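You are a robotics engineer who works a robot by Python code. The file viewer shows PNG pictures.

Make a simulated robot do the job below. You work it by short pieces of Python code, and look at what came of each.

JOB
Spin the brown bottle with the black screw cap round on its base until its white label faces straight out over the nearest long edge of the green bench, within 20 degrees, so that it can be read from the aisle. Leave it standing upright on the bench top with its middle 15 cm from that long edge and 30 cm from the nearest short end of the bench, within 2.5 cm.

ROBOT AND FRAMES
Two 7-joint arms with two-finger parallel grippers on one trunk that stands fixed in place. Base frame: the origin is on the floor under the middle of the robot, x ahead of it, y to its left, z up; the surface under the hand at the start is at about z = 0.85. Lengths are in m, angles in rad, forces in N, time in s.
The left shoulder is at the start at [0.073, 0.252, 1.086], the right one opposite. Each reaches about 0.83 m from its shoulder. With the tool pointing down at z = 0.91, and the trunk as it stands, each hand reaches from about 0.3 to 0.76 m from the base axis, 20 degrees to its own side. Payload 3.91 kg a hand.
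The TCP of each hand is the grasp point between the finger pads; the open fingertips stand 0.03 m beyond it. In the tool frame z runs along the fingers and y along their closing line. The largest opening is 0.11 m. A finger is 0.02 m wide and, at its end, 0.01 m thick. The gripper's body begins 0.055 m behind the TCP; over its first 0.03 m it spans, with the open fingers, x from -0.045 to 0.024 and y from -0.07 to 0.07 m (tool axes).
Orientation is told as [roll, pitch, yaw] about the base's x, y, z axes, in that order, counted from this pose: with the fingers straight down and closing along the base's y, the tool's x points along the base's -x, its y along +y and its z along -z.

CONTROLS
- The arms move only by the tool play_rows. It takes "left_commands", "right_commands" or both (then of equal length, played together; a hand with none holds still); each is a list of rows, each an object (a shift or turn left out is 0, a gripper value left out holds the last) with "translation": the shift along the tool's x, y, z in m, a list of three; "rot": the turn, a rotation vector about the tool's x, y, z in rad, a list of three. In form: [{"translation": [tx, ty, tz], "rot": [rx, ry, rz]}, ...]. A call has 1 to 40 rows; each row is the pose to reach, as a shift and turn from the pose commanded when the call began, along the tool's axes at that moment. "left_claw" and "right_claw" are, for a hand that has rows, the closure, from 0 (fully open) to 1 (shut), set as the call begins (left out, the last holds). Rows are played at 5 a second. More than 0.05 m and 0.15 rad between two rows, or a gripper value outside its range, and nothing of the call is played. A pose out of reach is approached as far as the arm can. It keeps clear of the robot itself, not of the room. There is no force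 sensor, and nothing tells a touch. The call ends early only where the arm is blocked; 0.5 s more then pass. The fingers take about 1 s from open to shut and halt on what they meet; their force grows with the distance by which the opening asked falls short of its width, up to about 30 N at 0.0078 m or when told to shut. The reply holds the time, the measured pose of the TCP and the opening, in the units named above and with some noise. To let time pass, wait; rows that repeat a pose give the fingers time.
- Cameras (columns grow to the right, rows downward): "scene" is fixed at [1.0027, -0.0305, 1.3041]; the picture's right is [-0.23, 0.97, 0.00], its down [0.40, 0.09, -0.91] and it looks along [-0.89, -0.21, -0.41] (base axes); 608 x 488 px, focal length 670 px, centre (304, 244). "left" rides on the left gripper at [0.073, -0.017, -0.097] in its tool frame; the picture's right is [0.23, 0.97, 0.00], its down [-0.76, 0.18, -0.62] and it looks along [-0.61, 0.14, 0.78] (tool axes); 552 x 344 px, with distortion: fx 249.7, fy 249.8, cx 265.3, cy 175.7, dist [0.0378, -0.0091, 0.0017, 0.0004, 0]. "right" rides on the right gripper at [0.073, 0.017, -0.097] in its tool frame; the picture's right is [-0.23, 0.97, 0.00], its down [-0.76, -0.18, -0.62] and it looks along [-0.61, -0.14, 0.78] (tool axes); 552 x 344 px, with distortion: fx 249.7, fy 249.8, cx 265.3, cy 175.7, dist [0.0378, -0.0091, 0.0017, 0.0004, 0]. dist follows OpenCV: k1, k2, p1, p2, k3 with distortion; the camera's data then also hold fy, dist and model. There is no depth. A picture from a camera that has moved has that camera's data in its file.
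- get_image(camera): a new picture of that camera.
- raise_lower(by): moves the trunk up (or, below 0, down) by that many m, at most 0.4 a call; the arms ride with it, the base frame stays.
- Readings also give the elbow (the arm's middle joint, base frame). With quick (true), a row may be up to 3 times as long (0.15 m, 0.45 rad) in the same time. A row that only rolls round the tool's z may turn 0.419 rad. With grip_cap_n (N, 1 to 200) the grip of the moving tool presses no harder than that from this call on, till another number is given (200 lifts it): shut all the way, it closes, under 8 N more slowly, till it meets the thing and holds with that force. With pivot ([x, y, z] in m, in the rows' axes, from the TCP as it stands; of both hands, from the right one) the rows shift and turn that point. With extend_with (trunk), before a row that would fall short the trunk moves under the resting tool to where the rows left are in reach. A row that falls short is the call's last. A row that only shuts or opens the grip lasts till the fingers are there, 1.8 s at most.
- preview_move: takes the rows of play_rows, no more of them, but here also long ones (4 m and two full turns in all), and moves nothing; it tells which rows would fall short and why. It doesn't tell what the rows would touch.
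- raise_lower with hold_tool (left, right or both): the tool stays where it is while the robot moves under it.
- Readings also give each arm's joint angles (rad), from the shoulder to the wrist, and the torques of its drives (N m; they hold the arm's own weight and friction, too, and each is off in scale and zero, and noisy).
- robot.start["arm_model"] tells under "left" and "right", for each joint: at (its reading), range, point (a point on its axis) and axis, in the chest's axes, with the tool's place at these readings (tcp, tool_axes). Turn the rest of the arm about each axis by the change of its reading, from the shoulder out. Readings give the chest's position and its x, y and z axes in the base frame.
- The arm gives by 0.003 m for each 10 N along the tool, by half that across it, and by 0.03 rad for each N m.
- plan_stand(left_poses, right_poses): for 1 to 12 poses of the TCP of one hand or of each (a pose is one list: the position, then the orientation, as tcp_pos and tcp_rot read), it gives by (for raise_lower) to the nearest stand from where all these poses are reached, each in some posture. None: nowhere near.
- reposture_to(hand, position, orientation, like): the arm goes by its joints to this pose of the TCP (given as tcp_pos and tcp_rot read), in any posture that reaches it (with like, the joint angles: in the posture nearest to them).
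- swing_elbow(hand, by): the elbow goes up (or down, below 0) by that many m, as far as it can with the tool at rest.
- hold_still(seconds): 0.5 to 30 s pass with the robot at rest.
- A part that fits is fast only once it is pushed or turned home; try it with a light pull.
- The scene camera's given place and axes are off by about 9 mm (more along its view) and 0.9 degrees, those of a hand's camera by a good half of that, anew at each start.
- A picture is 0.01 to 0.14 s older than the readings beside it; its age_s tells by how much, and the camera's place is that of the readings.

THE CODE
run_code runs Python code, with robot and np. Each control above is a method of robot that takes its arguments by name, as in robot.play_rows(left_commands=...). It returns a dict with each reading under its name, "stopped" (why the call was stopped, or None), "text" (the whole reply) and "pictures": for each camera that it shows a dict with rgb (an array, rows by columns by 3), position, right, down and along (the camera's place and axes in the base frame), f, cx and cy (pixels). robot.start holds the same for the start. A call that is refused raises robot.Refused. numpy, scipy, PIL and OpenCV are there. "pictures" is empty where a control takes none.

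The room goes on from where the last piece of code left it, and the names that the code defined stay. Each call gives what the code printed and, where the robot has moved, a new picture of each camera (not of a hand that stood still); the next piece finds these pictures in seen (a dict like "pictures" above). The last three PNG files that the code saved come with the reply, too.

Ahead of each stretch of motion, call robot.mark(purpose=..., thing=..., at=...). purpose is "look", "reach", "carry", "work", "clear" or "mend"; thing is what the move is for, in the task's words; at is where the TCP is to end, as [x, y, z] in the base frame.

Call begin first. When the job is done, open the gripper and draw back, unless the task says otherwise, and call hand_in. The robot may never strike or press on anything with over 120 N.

Request:
begin()

```text
The code runs in /workdir/runs/start0.
time_s: 0.0
left_tcp_pos: [0.4326, 0.016, 1.1375]
left_tcp_rot: [-0.001, 0.001, 0.001]
left_finger_gap: 0.1101
left_joint angles: [2.482, 0.229, -1.292, 1.587, -1.178, 1.908, -1.662]
left_joint torques: [15.6, -1.62, 7.33, -0.21, 0.49, 0.12, -0.27]
left_elbow: [0.379, 0.301, 1.2158]
right_tcp_pos: [0.3937, -0.4007, 1.1004]
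right_tcp_rot: [-0.001, -0.002, 0.0]
right_finger_gap: 0.1099
right_joint angles: [0.457, 2.114, 0.375, 1.955, 2.173, -1.599, 0.52]
right_joint torques: [9.39, 12.43, 5.14, -4.25, -0.06, -0.02, -0.05]
right_elbow: [0.1193, -0.5299, 1.2626]
trunk travel left (down, up): [-0.35, 0.164]
chest position: [0.0562, 0.0004, 1.0961]
chest axes: [[0.8595, 0.0002, -0.5112], [-0.0002, 1.0, 0.0], [0.5112, 0.0001, 0.8595]]
at 0 s; pictures: scene, right, left
```

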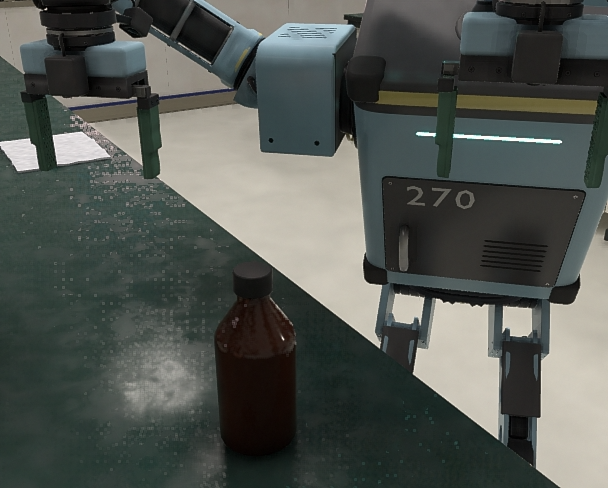

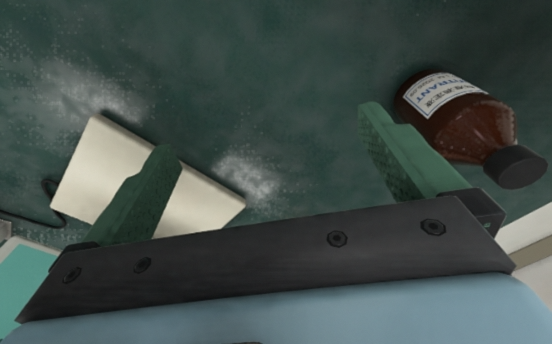

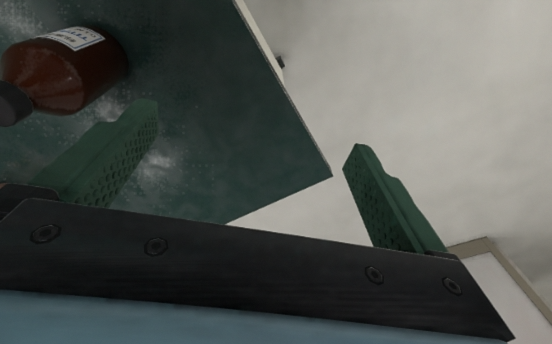

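```python
import cv2, json
from PIL import Image
S=robot.start
print(S.keys())
for k,p in S['pictures'].items():
    print(k,{a:(b if a!='rgb' else b.shape) for a,b in p.items()})
    Image.fromarray(p['rgb']).resize((p['rgb'].shape[1]*3,p['rgb'].shape[0]*3),Image.LANCZOS).save(f'{k}_0.png')
print(json.dumps(S['arm_model'],default=lambda o:np.array(o).tolist()))
print(S['text'])
```

```text
dict_keys(['stopped', 'text', 'time_s', 'left_tcp_pos', 'left_tcp_rot', 'left_finger_gap', 'left_joint angles', 'left_joint torques', 'left_elbow', 'right_tcp_pos', 'right_tcp_rot', 'right_finger_gap', 'right_joint angles', 'right_joint torques', 'right_elbow', 'trunk travel left (down, up)', 'chest position', 'chest axes', 'pictures', 'arm_model'])
scene {'position': array([ 1.0027, -0.0305,  1.3041]), 'right': array([-0.2301,  0.9732,  0.    ]), 'down': array([ 0.3974,  0.094 , -0.9128]), 'along': array([-0.8883, -0.2101, -0.4084]), 'f': 670.4, 'cx': 304.0, 'cy': 244.0, 'age_s': 0.029, 'rgb': (488, 608, 3)}
right {'position': array([ 0.32  , -0.384 ,  1.1983]), 'right': array([0.2263, 0.974 , 0.0011]), 'down': array([ 0.7613, -0.1776,  0.6235]), 'along': array([ 0.6075, -0.1402, -0.7818]), 'f': 249.7, 'cx': 265.3, 'cy': 175.7, 'fy': 249.8, 'dist': array([ 0.0378, -0.0091,  0.0017,  0.0004,  0.    ]), 'model': 'radial', 'age_s': 0.045, 'rgb': (344, 552, 3)}
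left {'position': array([ 3.5950e-01, -9.0000e-04,  1.2344e+00]), 'right': array([-0.2306,  0.9731, -0.0019]), 'down': array([0.7611, 0.1815, 0.6229]), 'along': array([ 0.6064,  0.1421, -0.7823]), 'f': 249.7, 'cx': 265.3, 'cy': 175.7, 'fy': 249.8, 'dist': array([ 0.0378, -0.0091,  0.0017,  0.0004,  0.    ]), 'model': 'radial', 'age_s': 0.026, 'rgb': (344, 552, 3)}
{"left": {"at": [2.48203, 0.22916, -1.29102, 1.58685, -1.17757, 1.90764, -1.66208], "range": [[-1.15192, 2.96706], [-0.40143, 2.56563], [-2.56563, 2.56563], [0.03491, 2.51327], [-2.86234, 2.86234], [-2.00713, 2.00713], [-3.00197, 3.00197]], "point": [[0.02, 0.182, 0.0], [0.02, 0.252, 0.0], [0.0796, 0.2747, 0.0768], [0.2161, 0.2995, 0.2664], [0.2247, 0.2135, 0.322], [0.2051, 0.0172, 0.3908], [0.2332, 0.0172, 0.3435]], "axis": [[0.0, -1.0, 0.0], [-0.7902, 0.0, 0.6128], [-0.5968, -0.2271, -0.7696], [0.798, -0.2689, -0.5394], [0.094, 0.9395, -0.3293], [0.8556, 0.0929, 0.5092], [-0.5115, 0.0005, 0.8593]], "slides": [false, false, false, false, false, false, false], "tcp": [0.3022, 0.0171, 0.2275], "tool_axes": [[-0.8593, -0.0017, -0.5115], [-0.0012, 1.0, -0.0013], [0.5115, -0.0005, -0.8593]]}, "right": {"at": [0.45693, 2.11342, 0.37577, 1.95529, 2.17363, -1.5989, 0.51993], "range": [[-1.15192, 2.96706], [-0.40143, 2.56563], [-2.56563, 2.56563], [0.03491, 2.51327], [-2.86234, 2.86234], [-2.00713, 2.00713], [-3.00197, 3.00197]], "point": [[0.02, -0.182, 0.0], [0.02, -0.252, 0.0], [-0.0027, -0.3375, 0.0463], [-0.0349, -0.5313, 0.175], [0.0384, -0.5041, 0.2417], [0.1911, -0.4003, 0.3395], [0.2192, -0.4003, 0.2922]], "axis": [[0.0, -1.0, 0.0], [-0.8974, 0.0, -0.4412], [-0.2278, -0.8563, 0.4634], [-0.6808, 0.4804, 0.5529], [0.7308, 0.4969, 0.4681], [0.4271, -0.8677, 0.2543], [0.5118, 0.0001, -0.8591]], "slides": [false, false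, false, false, false, false, false], "tcp": [0.2883, -0.4003, 0.1762], "tool_axes": [[-0.8591, -0.0003, -0.5118], [-0.0003, 1.0, -0.0001], [0.5118, 0.0001, -0.8591]]}}
time_s: 0.0
left_tcp_pos: [0.4326, 0.016, 1.1375]
left_tcp_rot: [-0.001, 0.001, 0.001]
left_finger_gap: 0.1101
left_joint angles: [2.482, 0.229, -1.292, 1.587, -1.178, 1.908, -1.662]
left_joint torques: [15.6, -1.62, 7.33, -0.21, 0.49, 0.12, -0.27]
left_elbow: [0.379, 0.301, 1.2158]
right_tcp_pos: [0.3937, -0.4007, 1.1004]
right_tcp_rot: [-0.001, -0.002, 0.0]
right_finger_gap: 0.1099
right_joint angles: [0.457, 2.114, 0.375, 1.955, 2.173, -1.599, 0.52]
right_joint torques: [9.39, 12.43, 5.14, -4.25, -0.06, -0.02, -0.05]
right_elbow: [0.1193, -0.5299, 1.2626]
trunk travel left (down, up): [-0.35, 0.164]
chest position: [0.0562, 0.0004, 1.0961]
chest axes: [[0.8595, 0.0002, -0.5112], [-0.0002, 1.0, 0.0], [0.5112, 0.0001, 0.8595]]
at 0 s; pictures: scene_0.png, right_0.png, left_0.png
```

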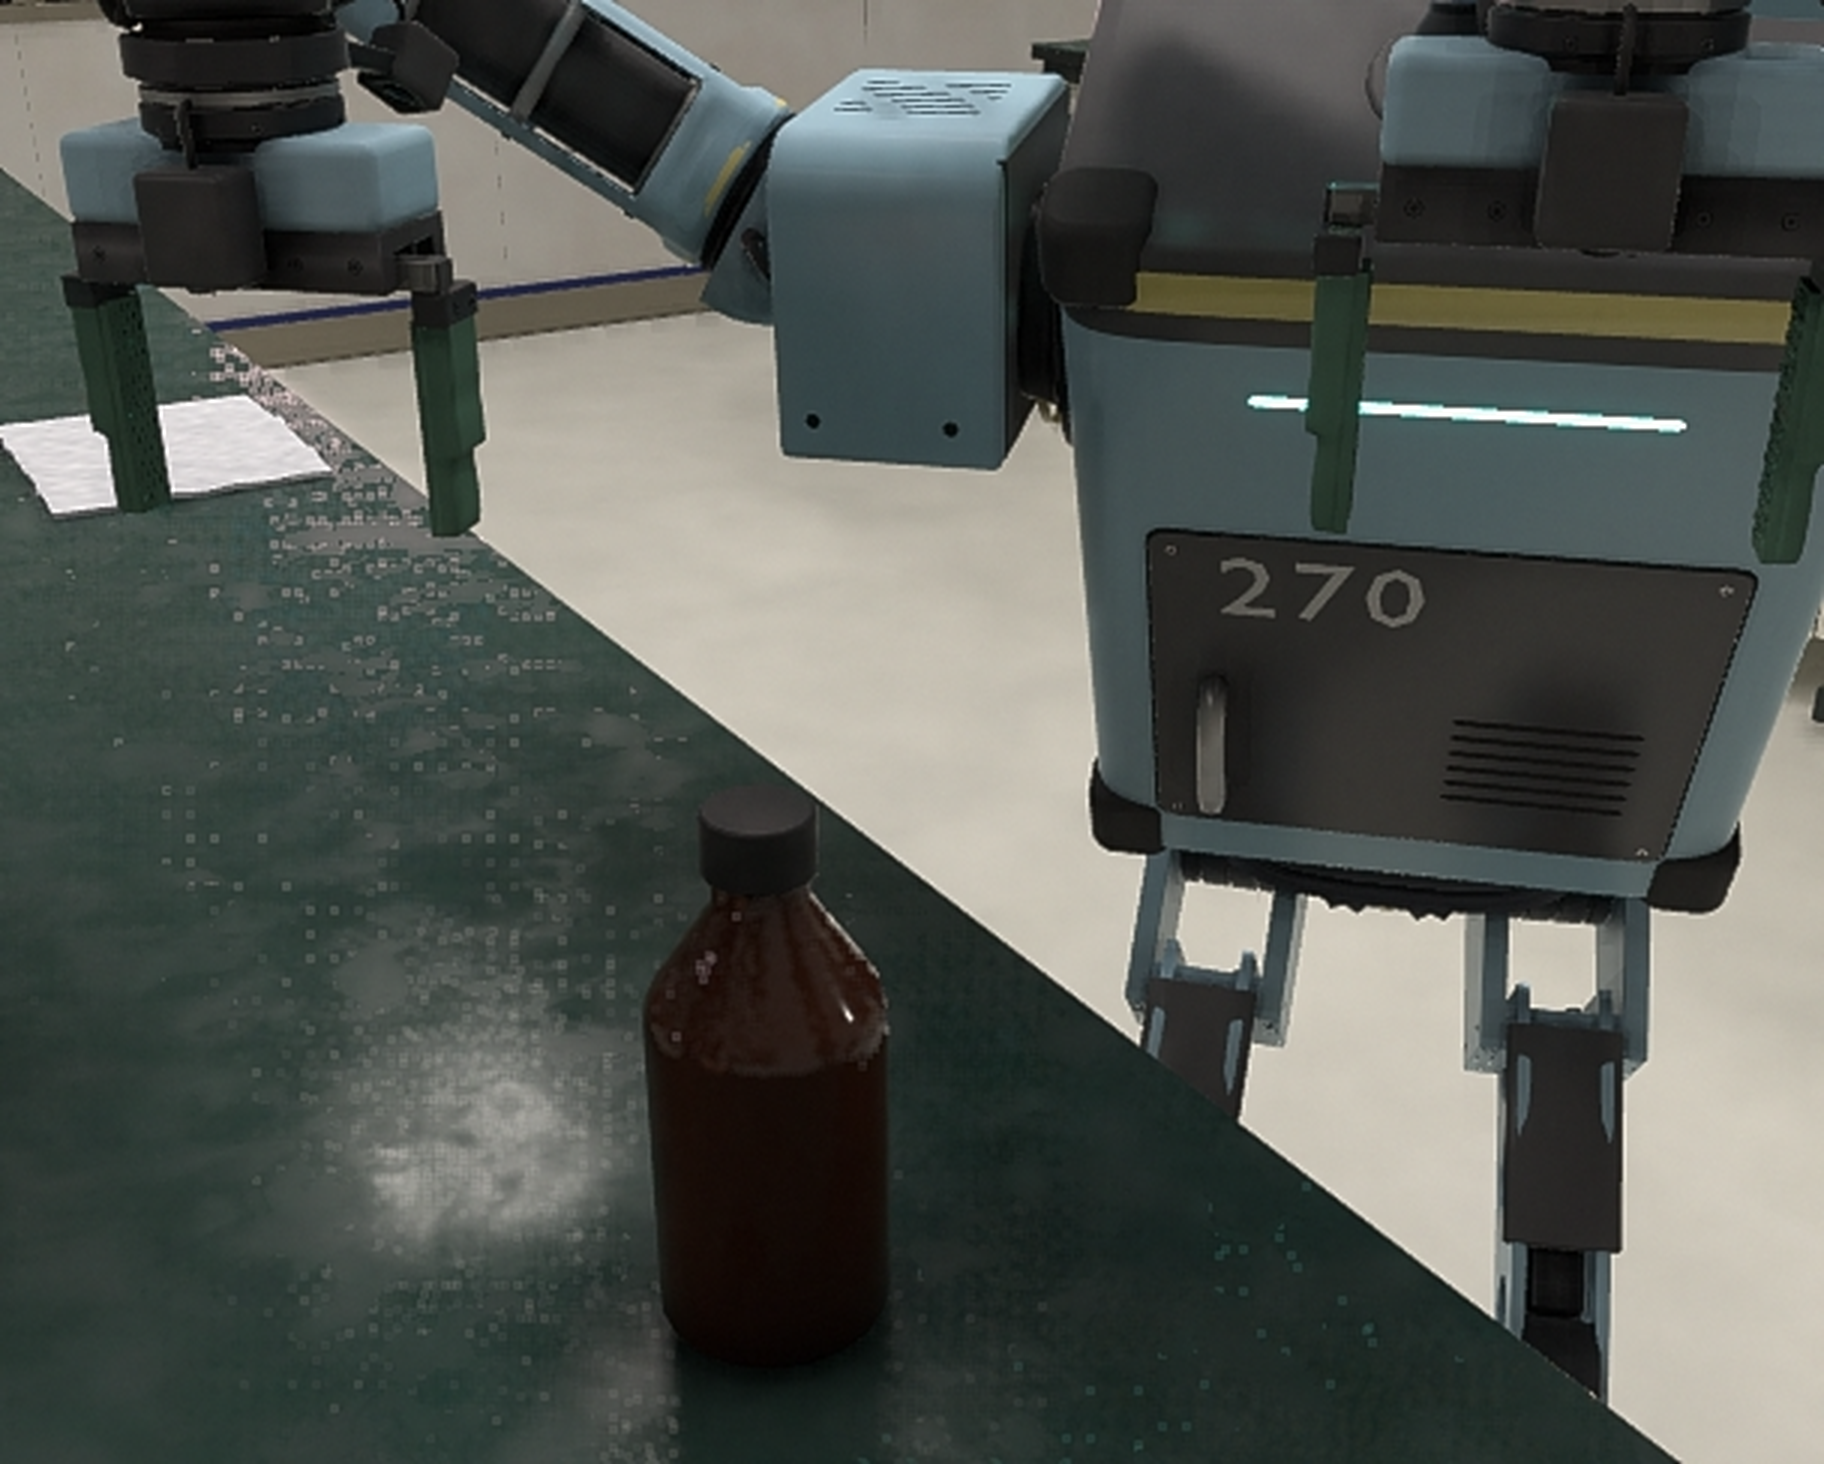

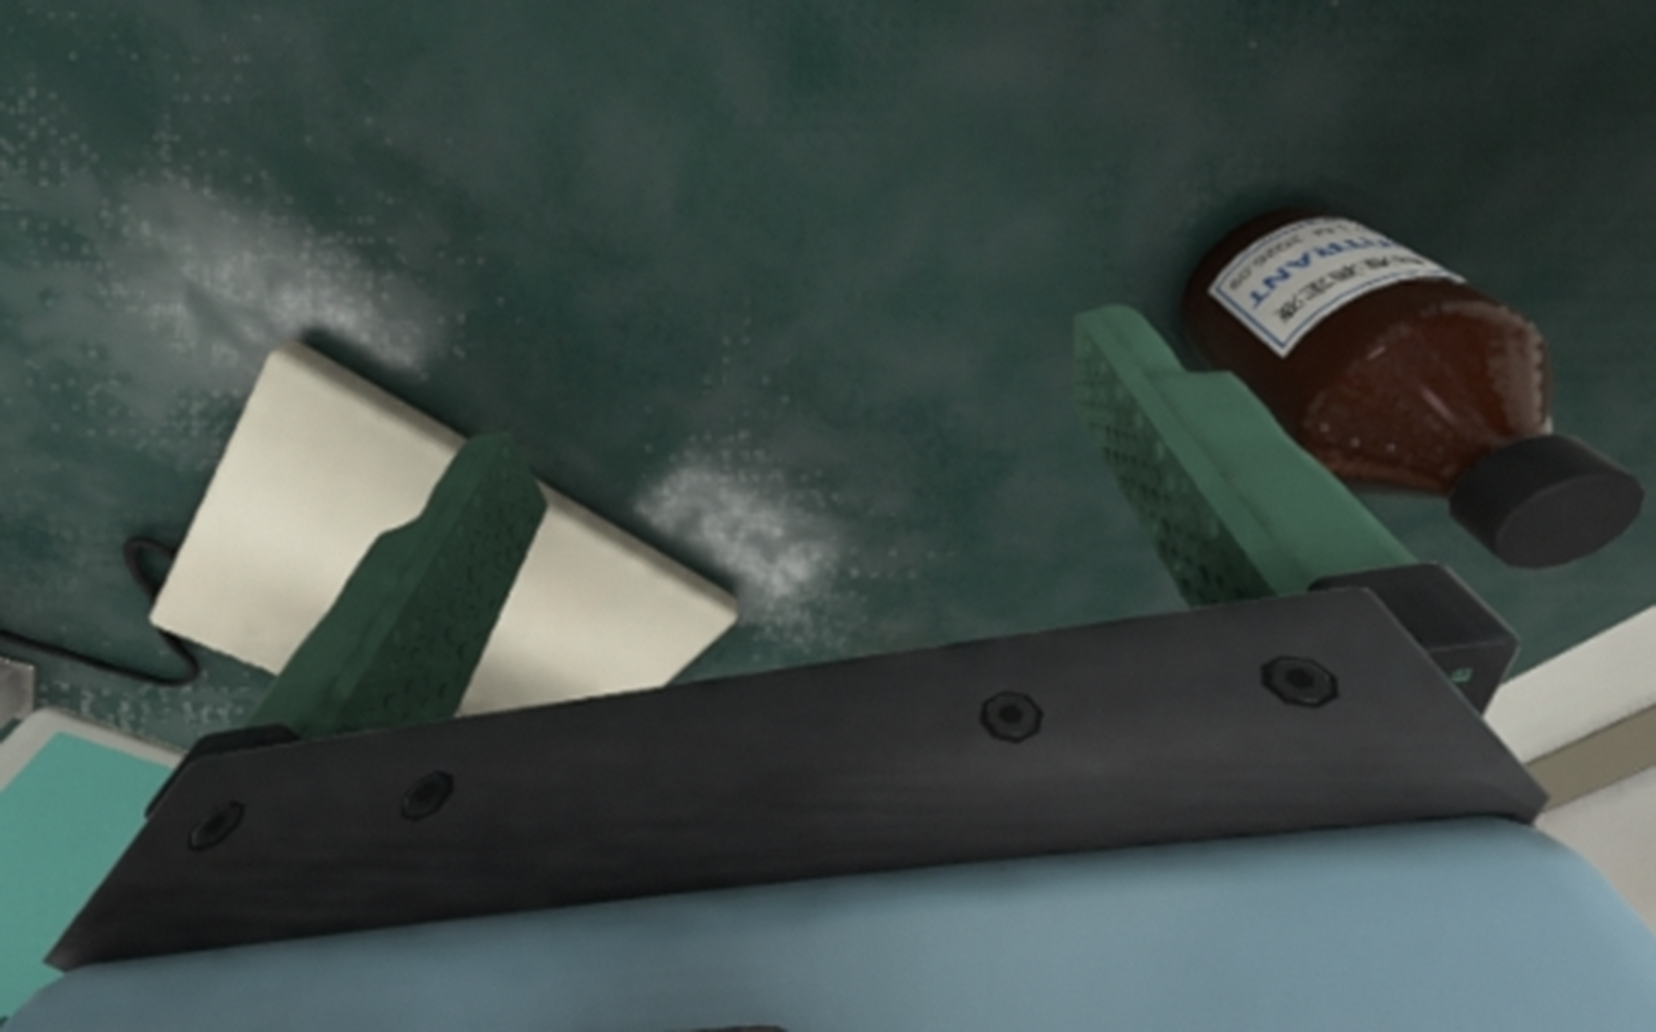

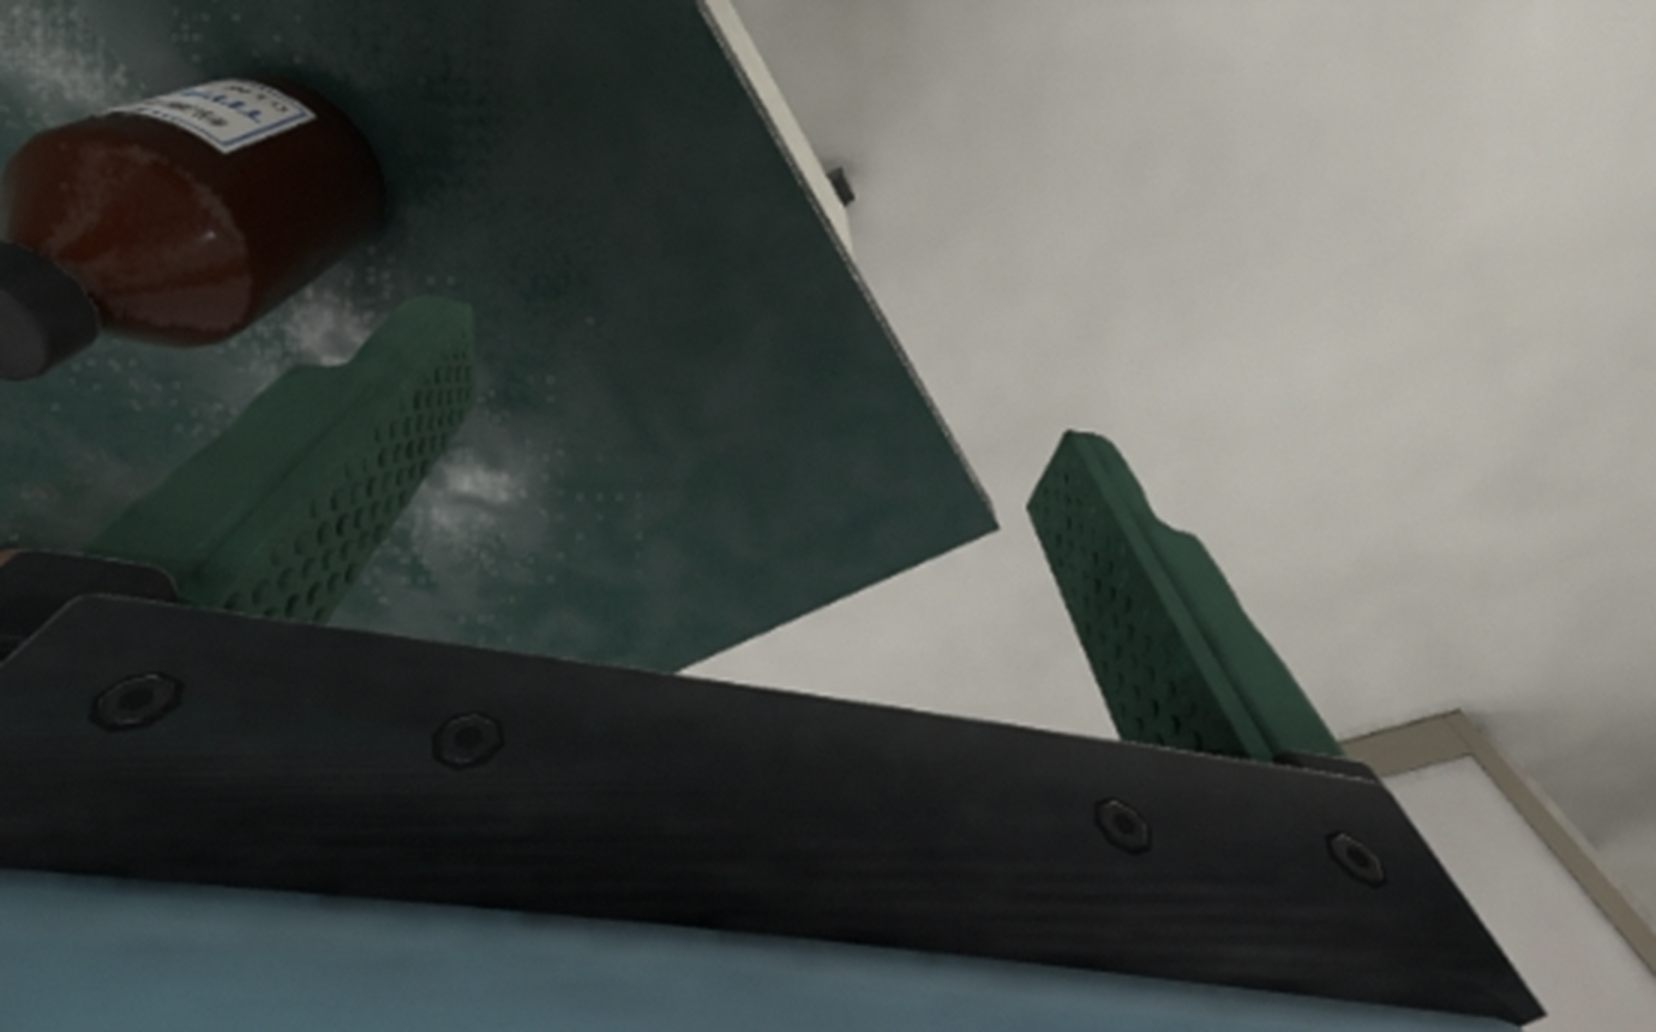

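```python
from scipy.spatial.transform import Rotation as Rot
from scipy.optimize import least_squares
def ray(p,u,v):
    if 'dist' in p:
        K=np.array([[p['f'],0,p['cx']],[0,p['fy'],p['cy']],[0,0,1]])
        x,y=cv2.undistortPoints(np.array([[[u,v]]],float),K,np.array(p['dist']))[0,0]
    else:
        x,y=(u-p['cx'])/p['f'],(v-p['cy'])/p['f']
    d=x*np.array(p['right'])+y*np.array(p['down'])+np.array(p['along'])
    return d/np.linalg.norm(d)
def onz(p,u,v,z):
    d=ray(p,u,v);o=np.array(p['position']);return o+d*(z-o[2])/d[2]
def proj(p,P):
    P=np.atleast_2d(P)-np.array(p['position'])
    A=np.array([p['right'],p['down'],p['along']])
    c=P@np.linalg.inv(A)
    x,y=c[:,0]/c[:,2],c[:,1]/c[:,2]
    if 'dist' in p:
        k1,k2,p1,p2,k3=p['dist'];r2=x*x+y*y;g=1+k1*r2+k2*r2**2+k3*r2**3
        x,y=x*g+2*p1*x*y+p2*(r2+2*x*x),y*g+p1*(r2+2*y*y)+2*p2*x*y
    return np.c_[x*p['f']+p['cx'],y*p.get('fy',p['f'])+p['cy']]
def tri(obs):
    A=np.zeros((3,3));b=np.zeros(3)
    for p,u,v in obs:
        d=ray(p,u,v);M=np.eye(3)-np.outer(d,d);A+=M;b+=M@np.array(p['position'])
    X=np.linalg.solve(A,b)
    return X,[float(np.linalg.norm(np.cross(X-p['position'],ray(p,u,v)))) for p,u,v in obs]
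P0=S['pictures'];sc,L0,R0=P0['scene'],P0['left'],P0['right']
b=lambda u,v:((u+.5)/3-.5,(v+.5)/3-.5)
print('cap top',tri([(sc,*b(758,812)),(R0,*b(1567,517))]))
for z in (0.84,0.85,0.86):
    print('z',z)
    print(' scene edge',[onz(sc,*b(*q),z).round(3) for q in [(0,168),(480,540),(1140,1047),(1680,1462)]])
    print(' left edge',[onz(L0,*b(*q),z).round(3) for q in [(697,0),(850,268),(998,527),(680,671)]])
    print(' bottle base front',onz(sc,*b(775,1365),z).round(3))
for nm,p,q in [('L top',L0,(225,151)),('L bot',L0,(316,117)),('R top',R0,(1283,355)),('R bot',R0,(1207,290))]:
    print(nm,ray(p,*b(*q)))
def crop(p,box,s,name,gain=1):
    im=Image.fromarray(np.clip(p['rgb'].astype(float)*gain,0,255).astype(np.uint8)).crop(box)
    im.resize((im.width*s,im.height*s),Image.BICUBIC).save(name)
crop(sc,(190,245,330,475),6,'a.png',2.2)
crop(R0,(380,50,552,200),8,'b.png',1.8)
crop(L0,(0,10,150,140),8,'c.png',2)
```

```text
cap top (array([ 0.48989455, -0.20442473,  1.03434902]), [0.005364617265598394, 0.005364617265598236])
z 0.84
 scene edge [array([-1.732, -2.102,  0.84 ]), array([-0.266, -0.651,  0.84 ]), array([ 0.285, -0.103,  0.84 ]), array([0.48 , 0.092, 0.84 ])]
 left edge [array([ 0.394, -0.037,  0.84 ]), array([0.489, 0.058, 0.84 ]), array([0.633, 0.202, 0.84 ]), array([0.827, 0.014, 0.84 ])]
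 bottle base front [ 0.504 -0.196  0.84 ]
z 0.85
 scene edge [array([-1.673, -2.057,  0.85 ]), array([-0.239, -0.637,  0.85 ]), array([ 0.3  , -0.101,  0.85 ]), array([0.492, 0.089, 0.85 ])]
 left edge [array([ 0.393, -0.036,  0.85 ]), array([0.485, 0.056, 0.85 ]), array([0.626, 0.196, 0.85 ]), array([0.815, 0.014, 0.85 ])]
 bottle base front [ 0.514 -0.192  0.85 ]
z 0.86
 scene edge [array([-1.614, -2.013,  0.86 ]), array([-0.211, -0.624,  0.86 ]), array([ 0.316, -0.099,  0.86 ]), array([0.503, 0.087, 0.86 ])]
 left edge [array([ 0.393, -0.035,  0.86 ]), array([0.482, 0.055, 0.86 ]), array([0.619, 0.191, 0.86 ]), array([0.803, 0.013, 0.86 ])]
 bottle base front [ 0.525 -0.188  0.86 ]
L top [ 0.30022136 -0.50252744 -0.81076094]
L bot [ 0.26265042 -0.43788486 -0.85980905]
R top [ 0.47853873  0.43255762 -0.76412996]
R bot [ 0.41587243  0.37477745 -0.82860846]
at 0 s; pictures: a.png, b.png, c.png
```

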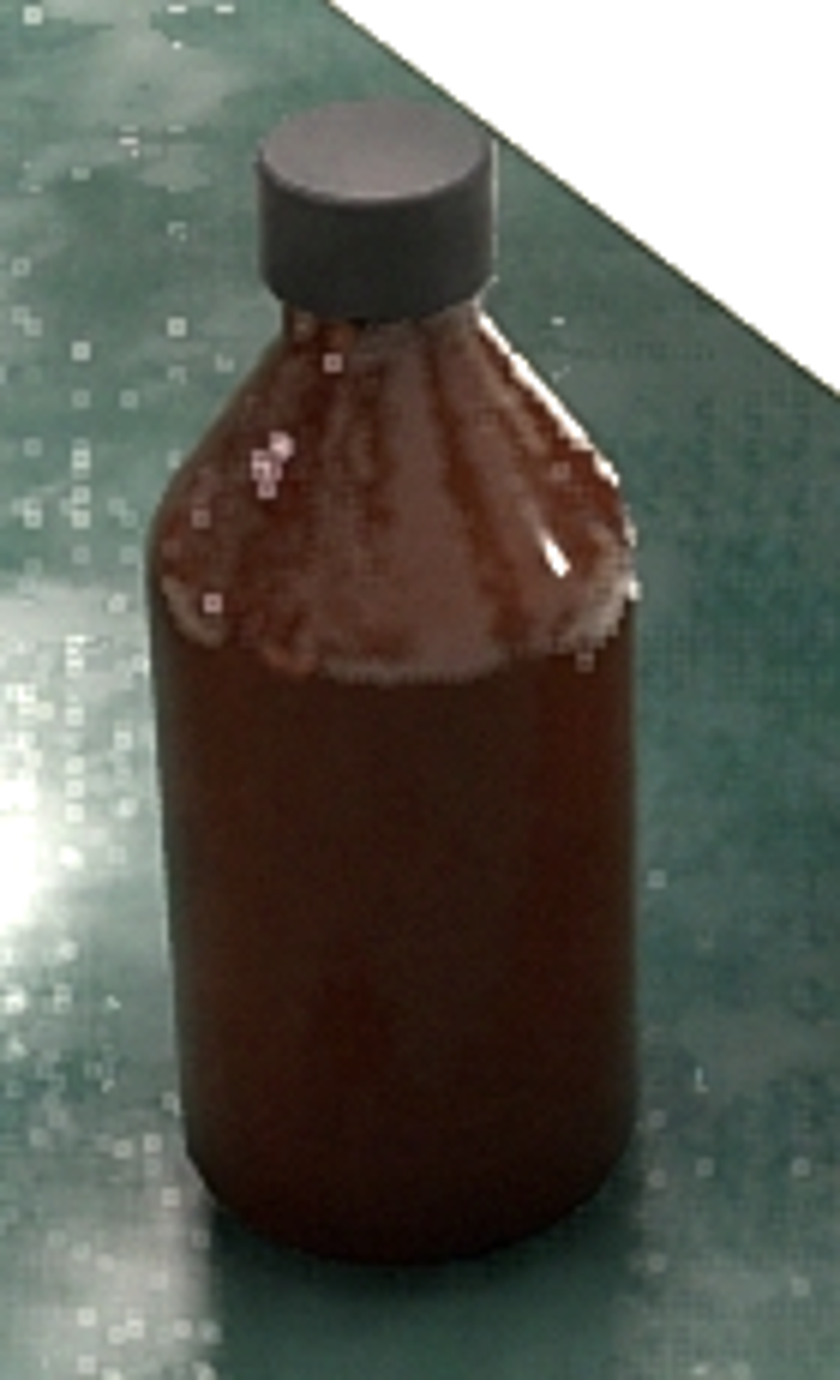

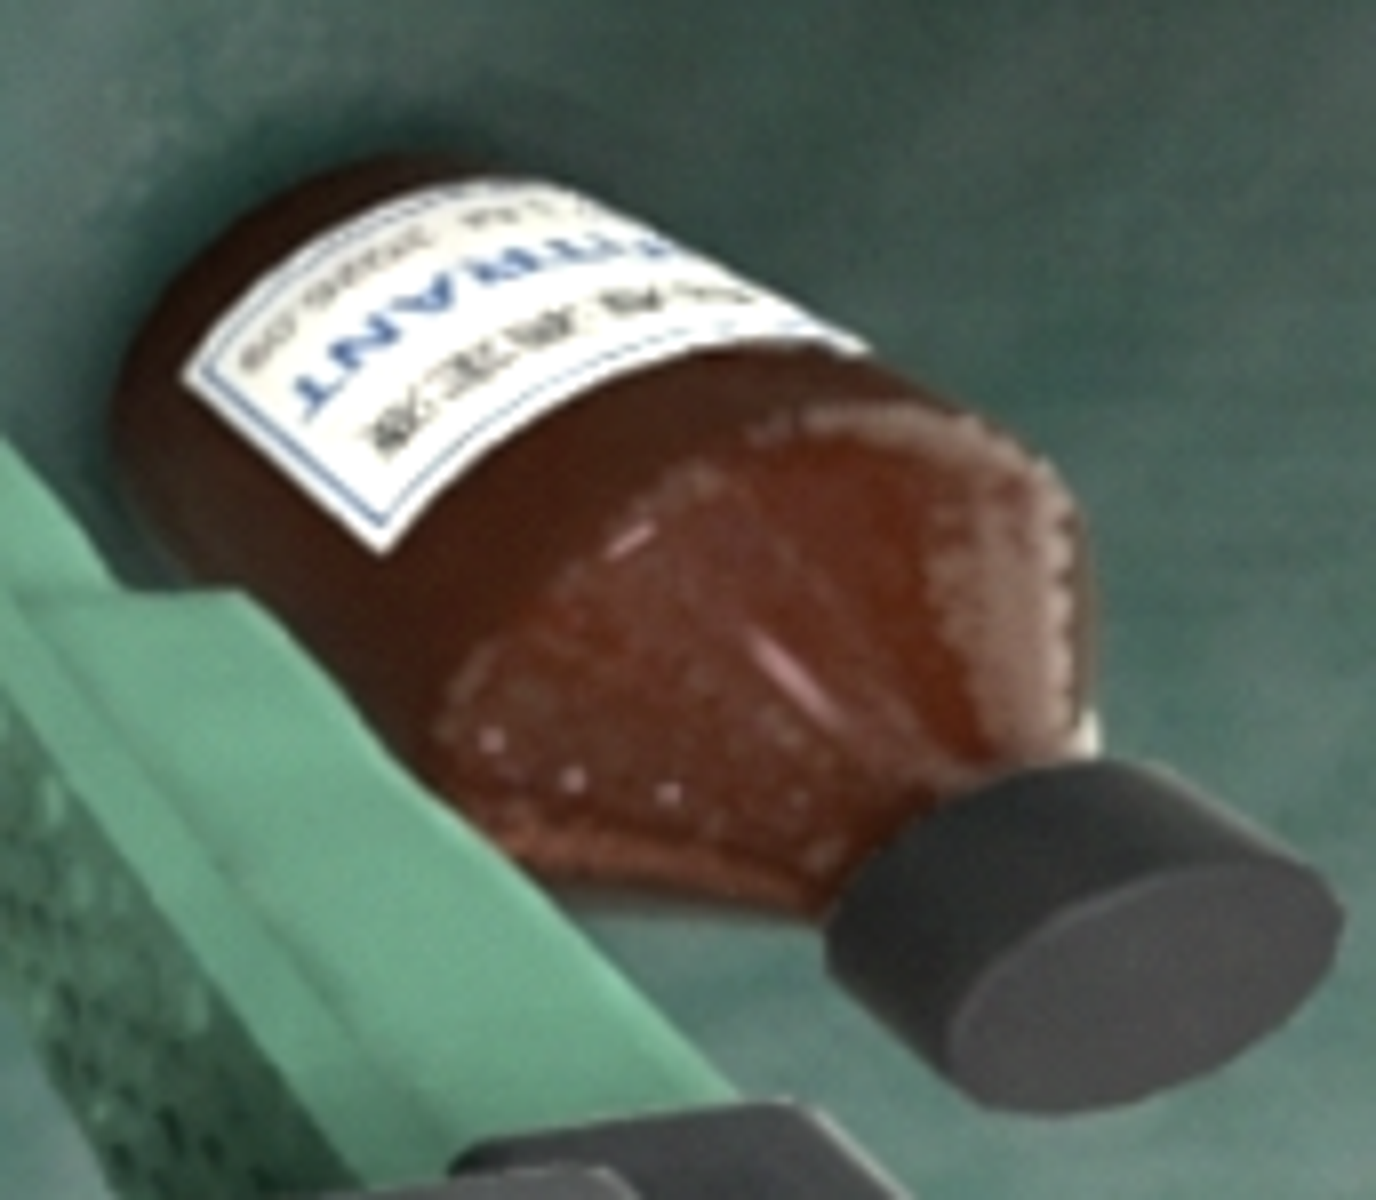

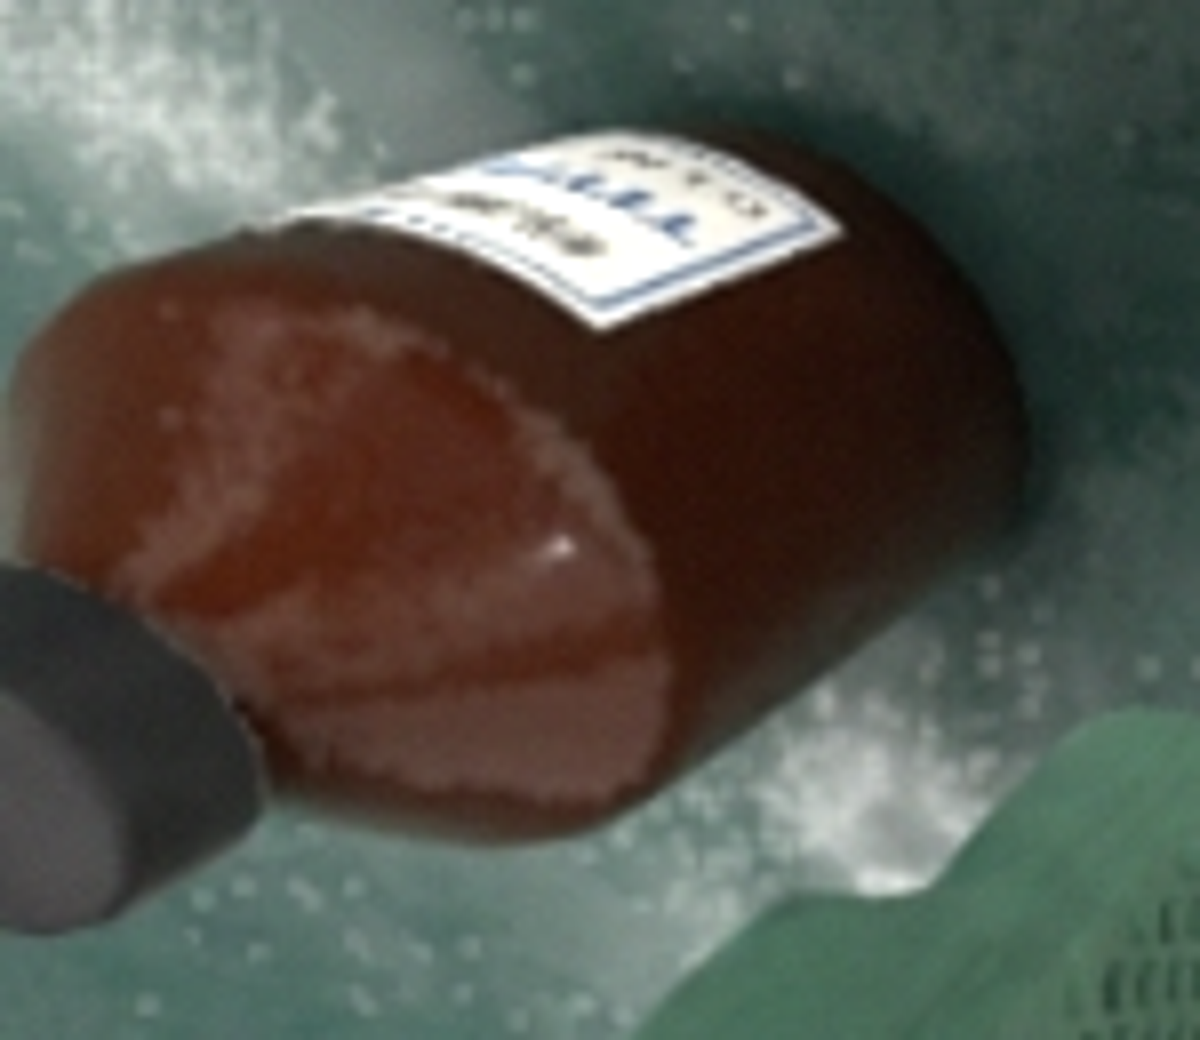

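```python
def cpx(org,s): return lambda u,v:(org[0]+(u+.5)/s-.5,org[1]+(v+.5)/s-.5)
ca,cb,cc=cpx((190,245),6),cpx((380,50),8),cpx((0,10),8)
def adj(p,e):
    # e: shift(3) and turn(3) in the camera's own axes
    A=np.array([p['right'],p['down'],p['along']]).T
    U,_,Vt=np.linalg.svd(A);A=U@Vt
    q=dict(p);q['position']=np.array(p['position'])+A@e[:3]
    B=A@Rot.from_rotvec(e[3:]).as_matrix();q['right'],q['down'],q['along']=B.T
    return q
def edgepts(p,a,bb,n=20,w=4,sign=None):
    g=cv2.GaussianBlur(p['rgb'].astype(np.float32).mean(2),(0,0),0.6)
    from scipy.ndimage import map_coordinates
    a,bb=np.array(a,float),np.array(bb,float);t=(bb-a)/np.linalg.norm(bb-a);nn=np.array([-t[1],t[0]])
    out=[];ss=np.arange(-w,w+.01,.1)
    for k in np.linspace(0,1,n):
        c=a+k*(bb-a);pts=c+ss[:,None]*nn
        v=map_coordinates(g,[pts[:,1],pts[:,0]],order=3,mode='nearest');d=np.gradient(v)
        i=np.argmax(np.abs(d) if sign is None else sign*d);out.append(pts[i])
    return np.array(out)
e_sc=np.r_[edgepts(sc,b(520,570),b(760,755),6),edgepts(sc,b(850,822),b(1120,1030),6)]
e_L=np.array([b(697,0),b(850,268),b(998,527)])
s_L=edgepts(L0,b(980,535),b(700,662),8)
crop(L0,(215,0,365,240),6,'a.png',1.5)
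views={'sc':(sc,0),'L0':(L0,1),'R0':(R0,2)}
obs=dict(
 captop=[('sc',ca(*q)) for q in [(258,160),(494,148),(378,100),(375,203)]]+[('R0',cb(*q)) for q in [(1343,915),(1300,875),(1230,862),(1100,893),(1000,965),(950,1040),(975,1095),(1060,1115),(1180,1085),(1280,1020)]]+[('L0',cc(*q)) for q in [(0,688),(60,725),(115,810),(125,880),(95,925),(40,935)]],
 caplow=[('sc',ca(378,320)),('sc',ca(300,305)),('sc',ca(460,298))]+[('R0',cb(*q)) for q in [(827,940),(870,870),(950,805),(1080,762)]]+[('L0',cc(*q)) for q in [(30,568),(150,620),(240,720),(265,800)]],
 side=[('sc',ca(*q)) for q in [(147,580),(165,850),(187,1150),(636,580),(638,850),(638,1110)]]+[('R0',cb(*q)) for q in [(560,185),(870,350),(1000,430),(150,545),(185,585)]]+[('L0',cc(*q)) for q in [(620,130),(280,213),(130,265),(1000,545),(800,690),(620,820)]],
 base=[('sc',ca(*q)) for q in [(410,1266),(270,1235),(560,1215)]]+[('R0',cb(*q)) for q in [(108,430),(150,320),(250,215),(400,150)]]+[('L0',cc(*q)) for q in [(760,125),(880,190),(980,310),(1030,450)]],
 shoulder=[('sc',ca(410,683)),('sc',ca(230,645)),('sc',ca(580,648)),('R0',cb(600,550)),('R0',cb(800,415)),('R0',cb(450,700)),('L0',cc(400,320)),('L0',cc(600,480)),('L0',cc(670,680))],
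 lab=[('L0',cc(600,330),1,1),('L0',cc(845,230),1,0),('R0',cb(380,553),-1,1),('R0',cb(183,378),-1,0)],
 long=[('sc',q) for q in e_sc]+[('L0',q) for q in e_L],
 short=[('L0',q) for q in s_L])
names=['bx','by','z0','R','rc','zt','zc','zs','la','lw','l0','l1','cx','cy','th']
x0=np.r_[0.487,-0.204,0.85,0.036,0.017,1.034,1.014,0.97,np.pi,0.9,0.88,0.94,0.626,0.196,np.pi/4,np.zeros(18)]
def res(x,detail=False):
    d=dict(zip(names,x));E=x[len(names):].reshape(3,6)
    C={k:adj(p,E[i]) for k,(p,i) in views.items()}
    c=np.array([d['bx'],d['by']]);r={}
    def circ(key,z,rad,s): r[key]=[(np.linalg.norm(onz(C[k],*q,z)[:2]-c)-rad)/s for k,q in obs[key]]
    circ('captop',d['zt'],d['rc'],.001);circ('caplow',d['zc'],d['rc'],.001);circ('base',d['z0']+.002,d['R']-.001,.0015);circ('shoulder',d['zs'],d['R'],.002)
    r['side']=[]
    for k,q in obs['side']:
        v=ray(C[k],*q)[:2];v/=np.linalg.norm(v);w=c-C[k]['position'][:2]
        r['side'].append((abs(v[0]*w[1]-v[1]*w[0])-d['R'])/.001)
    r['lab']=[]
    for k,q,sg,top in obs['lab']:
        a=d['la']-sg*d['lw'];X=[c[0]+d['R']*np.cos(a),c[1]+d['R']*np.sin(a),d['l1'] if top else d['l0']]
        r['lab']+=list((proj(C[k],X)[0]-q)/.7)
    t=np.array([np.cos(d['th']),np.sin(d['th'])]);n=np.array([-t[1],t[0]]);K=np.array([d['cx'],d['cy']])
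    r['long']=[(onz(C[k],*q,d['z0'])[:2]-K)@n/.002 for k,q in obs['long']]
    r['short']=[(onz(C[k],*q,d['z0'])[:2]-K)@t/.002 for k,q in obs['short']]
    sg=np.array([[.005,.005,.008]+[.009]*3,[.003]*3+[.005]*3,[.003]*3+[.005]*3])
    r['prior']=list((E/sg).ravel())+[(d['z0']-.85)/.01]
    if detail: return r
    return np.concatenate([np.ravel(v) for v in r.values()])
f=least_squares(res,x0,x_scale=.01);cov=np.linalg.inv(f.jac.T@f.jac)
for n_,v,s in zip(names,f.x,np.sqrt(np.diag(cov))): print(n_,round(v,4),'+-',round(s,4))
print(f.x[len(names):].reshape(3,6).round(4))
for k,v in res(f.x,True).items(): print(k,np.round(v,1))
D=dict(zip(names,f.x));print('label deg',np.degrees(D['la']),'want',np.degrees(D['th'])+90)
```

```text
bx 0.4994 +- 0.0025
by -0.2022 +- 0.0023
z0 0.853 +- 0.0038
R 0.0373 +- 0.0004
rc 0.0171 +- 0.0003
zt 1.0303 +- 0.0026
zc 1.0117 +- 0.0027
zs 0.9643 +- 0.003
la 3.409 +- 0.0128
lw 0.8776 +- 0.0119
l0 0.8761 +- 0.0038
l1 0.9409 +- 0.0032
cx 0.6256 +- 0.0036
cy 0.199 +- 0.0044
th 0.7925 +- 0.006
[[-0.0035  0.008   0.0087 -0.0053 -0.0049 -0.0028]
 [ 0.0007  0.0002  0.0002 -0.0015  0.0023  0.0013]
 [ 0.0003  0.0014 -0.0026 -0.0018 -0.0002 -0.0008]]
captop [ 0.3 -0.2 -0.1 -0.6 -0.2 -0.7 -0.1  0.8 -0.   0.1 -0.4  0.1  0.3 -0.4
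 -0.3  0.8 -0.3 -0.4  0.3  0.4]
caplow [ 0.  -0.4 -1.1  0.4 -0.2  0.3  0.2 -0.1  0.8  0.3  0.6]
base [ 0.4 -0.1 -0.4 -0.  -0.7 -0.5  0.4  0.4 -0.1 -0.9  0.3]
shoulder [ 1.  -0.5  2.4 -2.4  0.5 -0.9 -0.4 -0.  -1.2]
side [-0.  -0.1 -0.5  0.   0.1 -0.1  0.9  0.7 -0.3  0.3  0.6 -0.1  0.7 -0.4
 -0.1 -0.1 -0. ]
lab [ 0.3 -0.6  0.1  0.1  0.4  0.2  0.   0.1]
long [ 0.1  0.   0.1  0.1 -0.1 -0.1 -0.  -0.1 -0.2 -0.2 -0.3 -0.3  0.7  0.5
 -0.3]
short [ 0.   0.1 -0.1 -0.   0.  -0.1  0.   0. ]
prior [-0.7  1.6  1.1 -0.6 -0.5 -0.3  0.2  0.1  0.1 -0.3  0.5  0.3  0.1  0.5
 -0.9 -0.4 -0.  -0.2  0.3]
label deg 195.3240280090746 want 135.4056592939237
at 0 s; pictures: a.png
```

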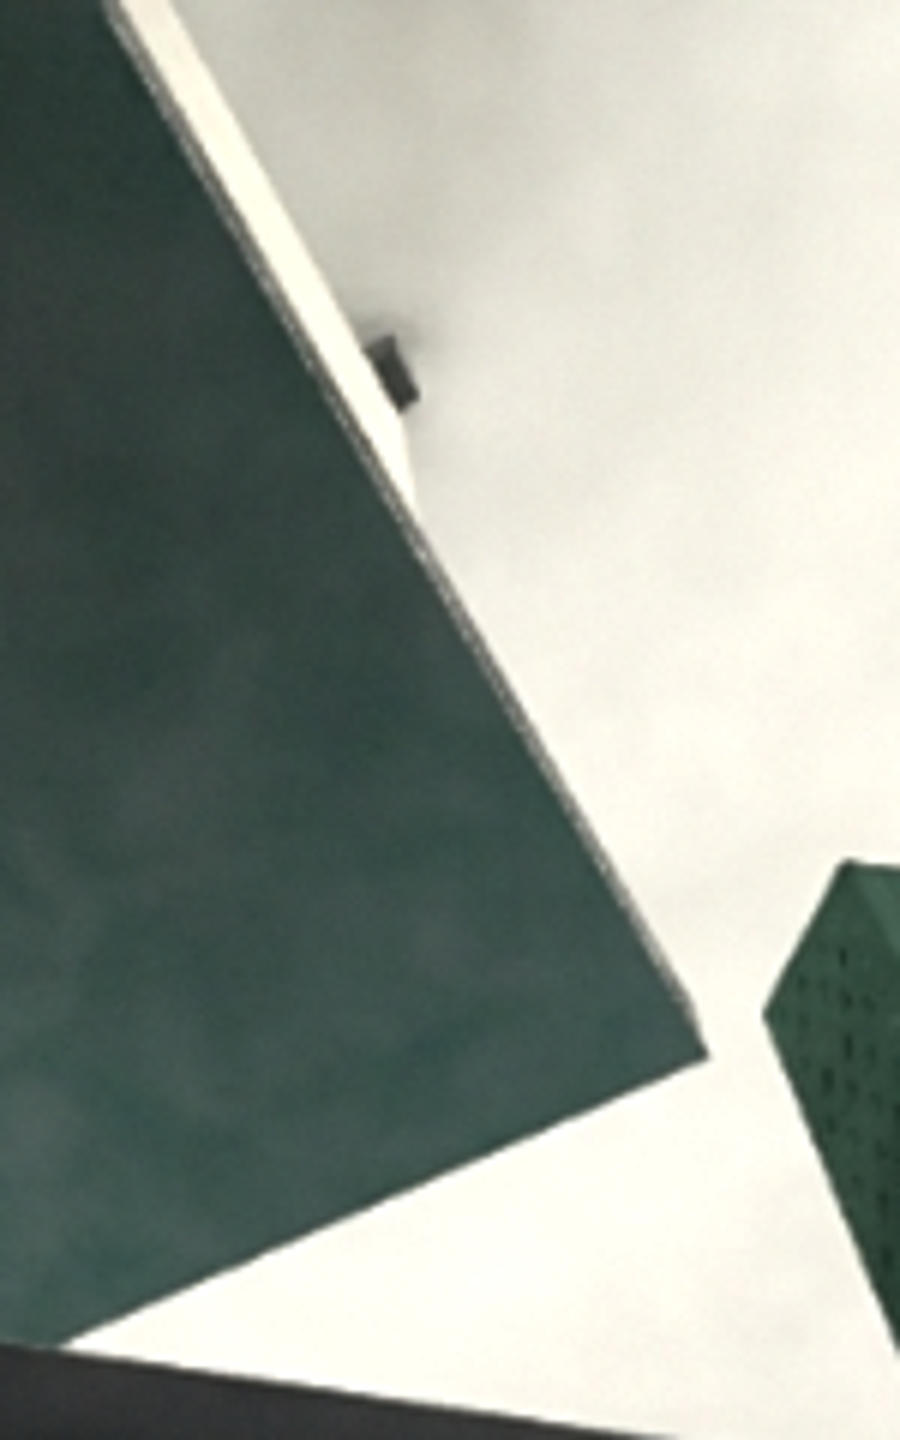

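```python
F=np.diag([-1.,1,-1])
def Rt(yaw): return Rot.from_euler('z',yaw).as_matrix()@F
cmd={'p':np.array(S['left_tcp_pos']),'R':Rot.from_euler('xyz',S['left_tcp_rot']).as_matrix()@F}
def rows(poses):
    return [{'translation':(cmd['R'].T@(np.array(p)-cmd['p'])).tolist(),'rot':Rot.from_matrix(cmd['R'].T@Rt(y)).as_rotvec().tolist()} for p,y in poses]
def play(poses,**kw):
    r=robot.play_rows(left_commands=rows(poses),**kw)
    cmd['p'],cmd['R']=np.array(poses[-1][0],float),Rt(poses[-1][1])
    print(r['text']);return r
def target(D):
    t=np.array([np.cos(D['th']),np.sin(D['th'])]);n=np.array([-t[1],t[0]])
    return np.array([D['cx'],D['cy']])-.30*t-.15*n
T=target(D);print(T)
B=np.array([D['bx'],D['by']])
for y0 in (0,15,30):
    a,e=np.radians(y0),np.radians(y0-60)
    r=robot.preview_move(left_commands=rows([([*B,1.09],a),([*B,1.036],a),([*B,1.036],e),([*T,1.045],e),([*T,1.036],e),([*T,1.12],e),([T[0]-.06,T[1]+.06,1.14],e)]))
    print(y0,r['text'])
```

```text
[ 0.52182027 -0.11994253]
0 left hand would fall short: row 1, 2, 3, 4, 5, 6 (row 1: the arm would meet the robot's body; short by 0.096 m and 0.0 rad; another posture of the arm reaches the last pose; with extend_with the robot looks for a place from which the rows are in reach)
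15 left hand would fall short: row 1, 2, 3, 4, 5, 6 (row 1: the arm would meet the robot's body; short by 0.096 m and 0.105 rad; another posture of the arm reaches the last pose; with extend_with the robot looks for a place from which the rows are in reach)
30 left hand would fall short: row 1, 2, 3, 4, 5, 6 (row 1: the arm would meet the robot's body; short by 0.093 m and 0.209 rad; another posture of the arm reaches the last pose; with extend_with the robot looks for a place from which the rows are in reach)
at 0 s; pictures: scene
```

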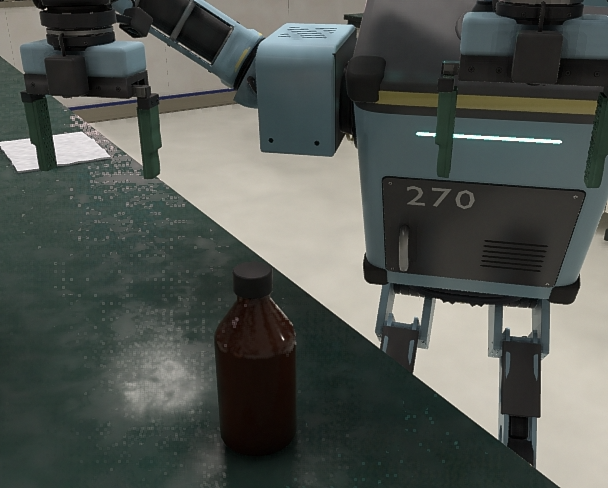

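```python
cmd={'p':np.array(S['right_tcp_pos']),'R':Rot.from_euler('xyz',S['right_tcp_rot']).as_matrix()@F}
def play(poses,**kw):
    r=robot.play_rows(right_commands=rows(poses),**kw)
    cmd['p'],cmd['R']=np.array(poses[-1][0],float),Rt(poses[-1][1])
    print(r['text']);return r
for y0 in (30,45,60,75,90):
    a,e=np.radians(y0),np.radians(y0-60)
    r=robot.preview_move(right_commands=rows([([*B,1.09],a),([*B,1.036],a),([*B,1.036],e),([*T,1.045],e),([*T,1.036],e),([*T,1.10],e),([T[0]-.06,T[1]-.15,1.11],e)]))
    print(y0,r['text'])
```

```text
30 right hand would fall short: row 4, 5, 6, 7 (row 4: joint 2 at its end (1 is at the shoulder); short by 0.033 m and 0.0 rad; another posture of the arm reaches the last pose; with extend_with the robot looks for a place from which the rows are in reach)
45 right hand would fall short: row 4, 5, 6, 7 (row 4: joint 2 at its end (1 is at the shoulder); short by 0.032 m and 0.0 rad; another posture of the arm reaches the last pose; with extend_with the robot looks for a place from which the rows are in reach)
60 right hand would fall short: row 4, 5, 6, 7 (row 4: joint 2 at its end (1 is at the shoulder); short by 0.033 m and 0.0 rad; another posture of the arm reaches the last pose; with extend_with the robot looks for a place from which the rows are in reach)
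75 right hand would fall short: row 4, 5, 6, 7 (row 4: joint 2 at its end (1 is at the shoulder); short by 0.033 m and 0.0 rad; another posture of the arm reaches the last pose; with extend_with the robot looks for a place from which the rows are in reach)
90 right hand would fall short: row 4, 5, 6, 7 (row 4: joint 2 at its end (1 is at the shoulder); short by 0.034 m and 0.0 rad; another posture of the arm reaches the last pose; with extend_with the robot looks for a place from which the rows are in reach)
at 0 s; pictures: scene
```

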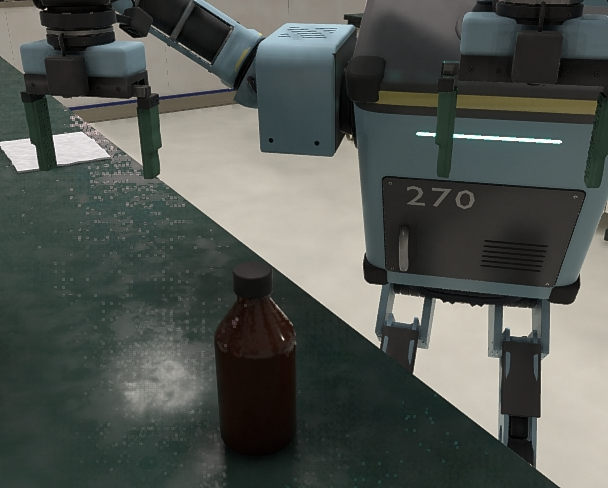

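```python
def RT(yaw,tilt): return Rot.from_euler('z',yaw).as_matrix()@Rot.from_euler('y',-tilt).as_matrix()@F
def rows(poses):
    return [{'translation':(cmd['R'].T@(np.array(p)-cmd['p'])).tolist(),'rot':Rot.from_matrix(cmd['R'].T@R).as_rotvec().tolist()} for p,R in poses]
def play(poses,**kw):
    r=robot.play_rows(right_commands=rows(poses),**kw)
    cmd['p'],cmd['R']=np.array(poses[-1][0],float),poses[-1][1]
    print(r['text']);return r
def G(c,yaw,tilt,back=0.):
    R=RT(np.radians(yaw),np.radians(tilt));return (np.array(c,float)-(0.016+back)*R[:,2],R)
zc=1.021
for y0,tl in ((105,22),(115,22),(115,26),(120,18)):
  for over in (0,0.015):
    T2=T+over*np.array([.5,.866])
    ps=[G([*B,zc],y0,tl,.05),G([*B,zc],y0,tl),G([*B,zc],y0-30,tl),G([*B,zc],y0-60,tl),G([*T2,zc+.008],y0-60,tl),G([*T2,zc],y0-60,tl),G([*T2,zc],y0-60,tl,.06),G([*T2,zc],y0-60,tl,.12)]
    r=robot.preview_move(right_commands=rows(ps))
    print(y0,tl,over,r['text'])
```

```text
105 22 0 every row is in reach
105 22 0.015 every row is in reach
115 22 0 every row is in reach
115 22 0.015 every row is in reach
115 26 0 every row is in reach
115 26 0.015 every row is in reach
120 18 0 every row is in reach
120 18 0.015 every row is in reach
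at 0 s; pictures: scene
```

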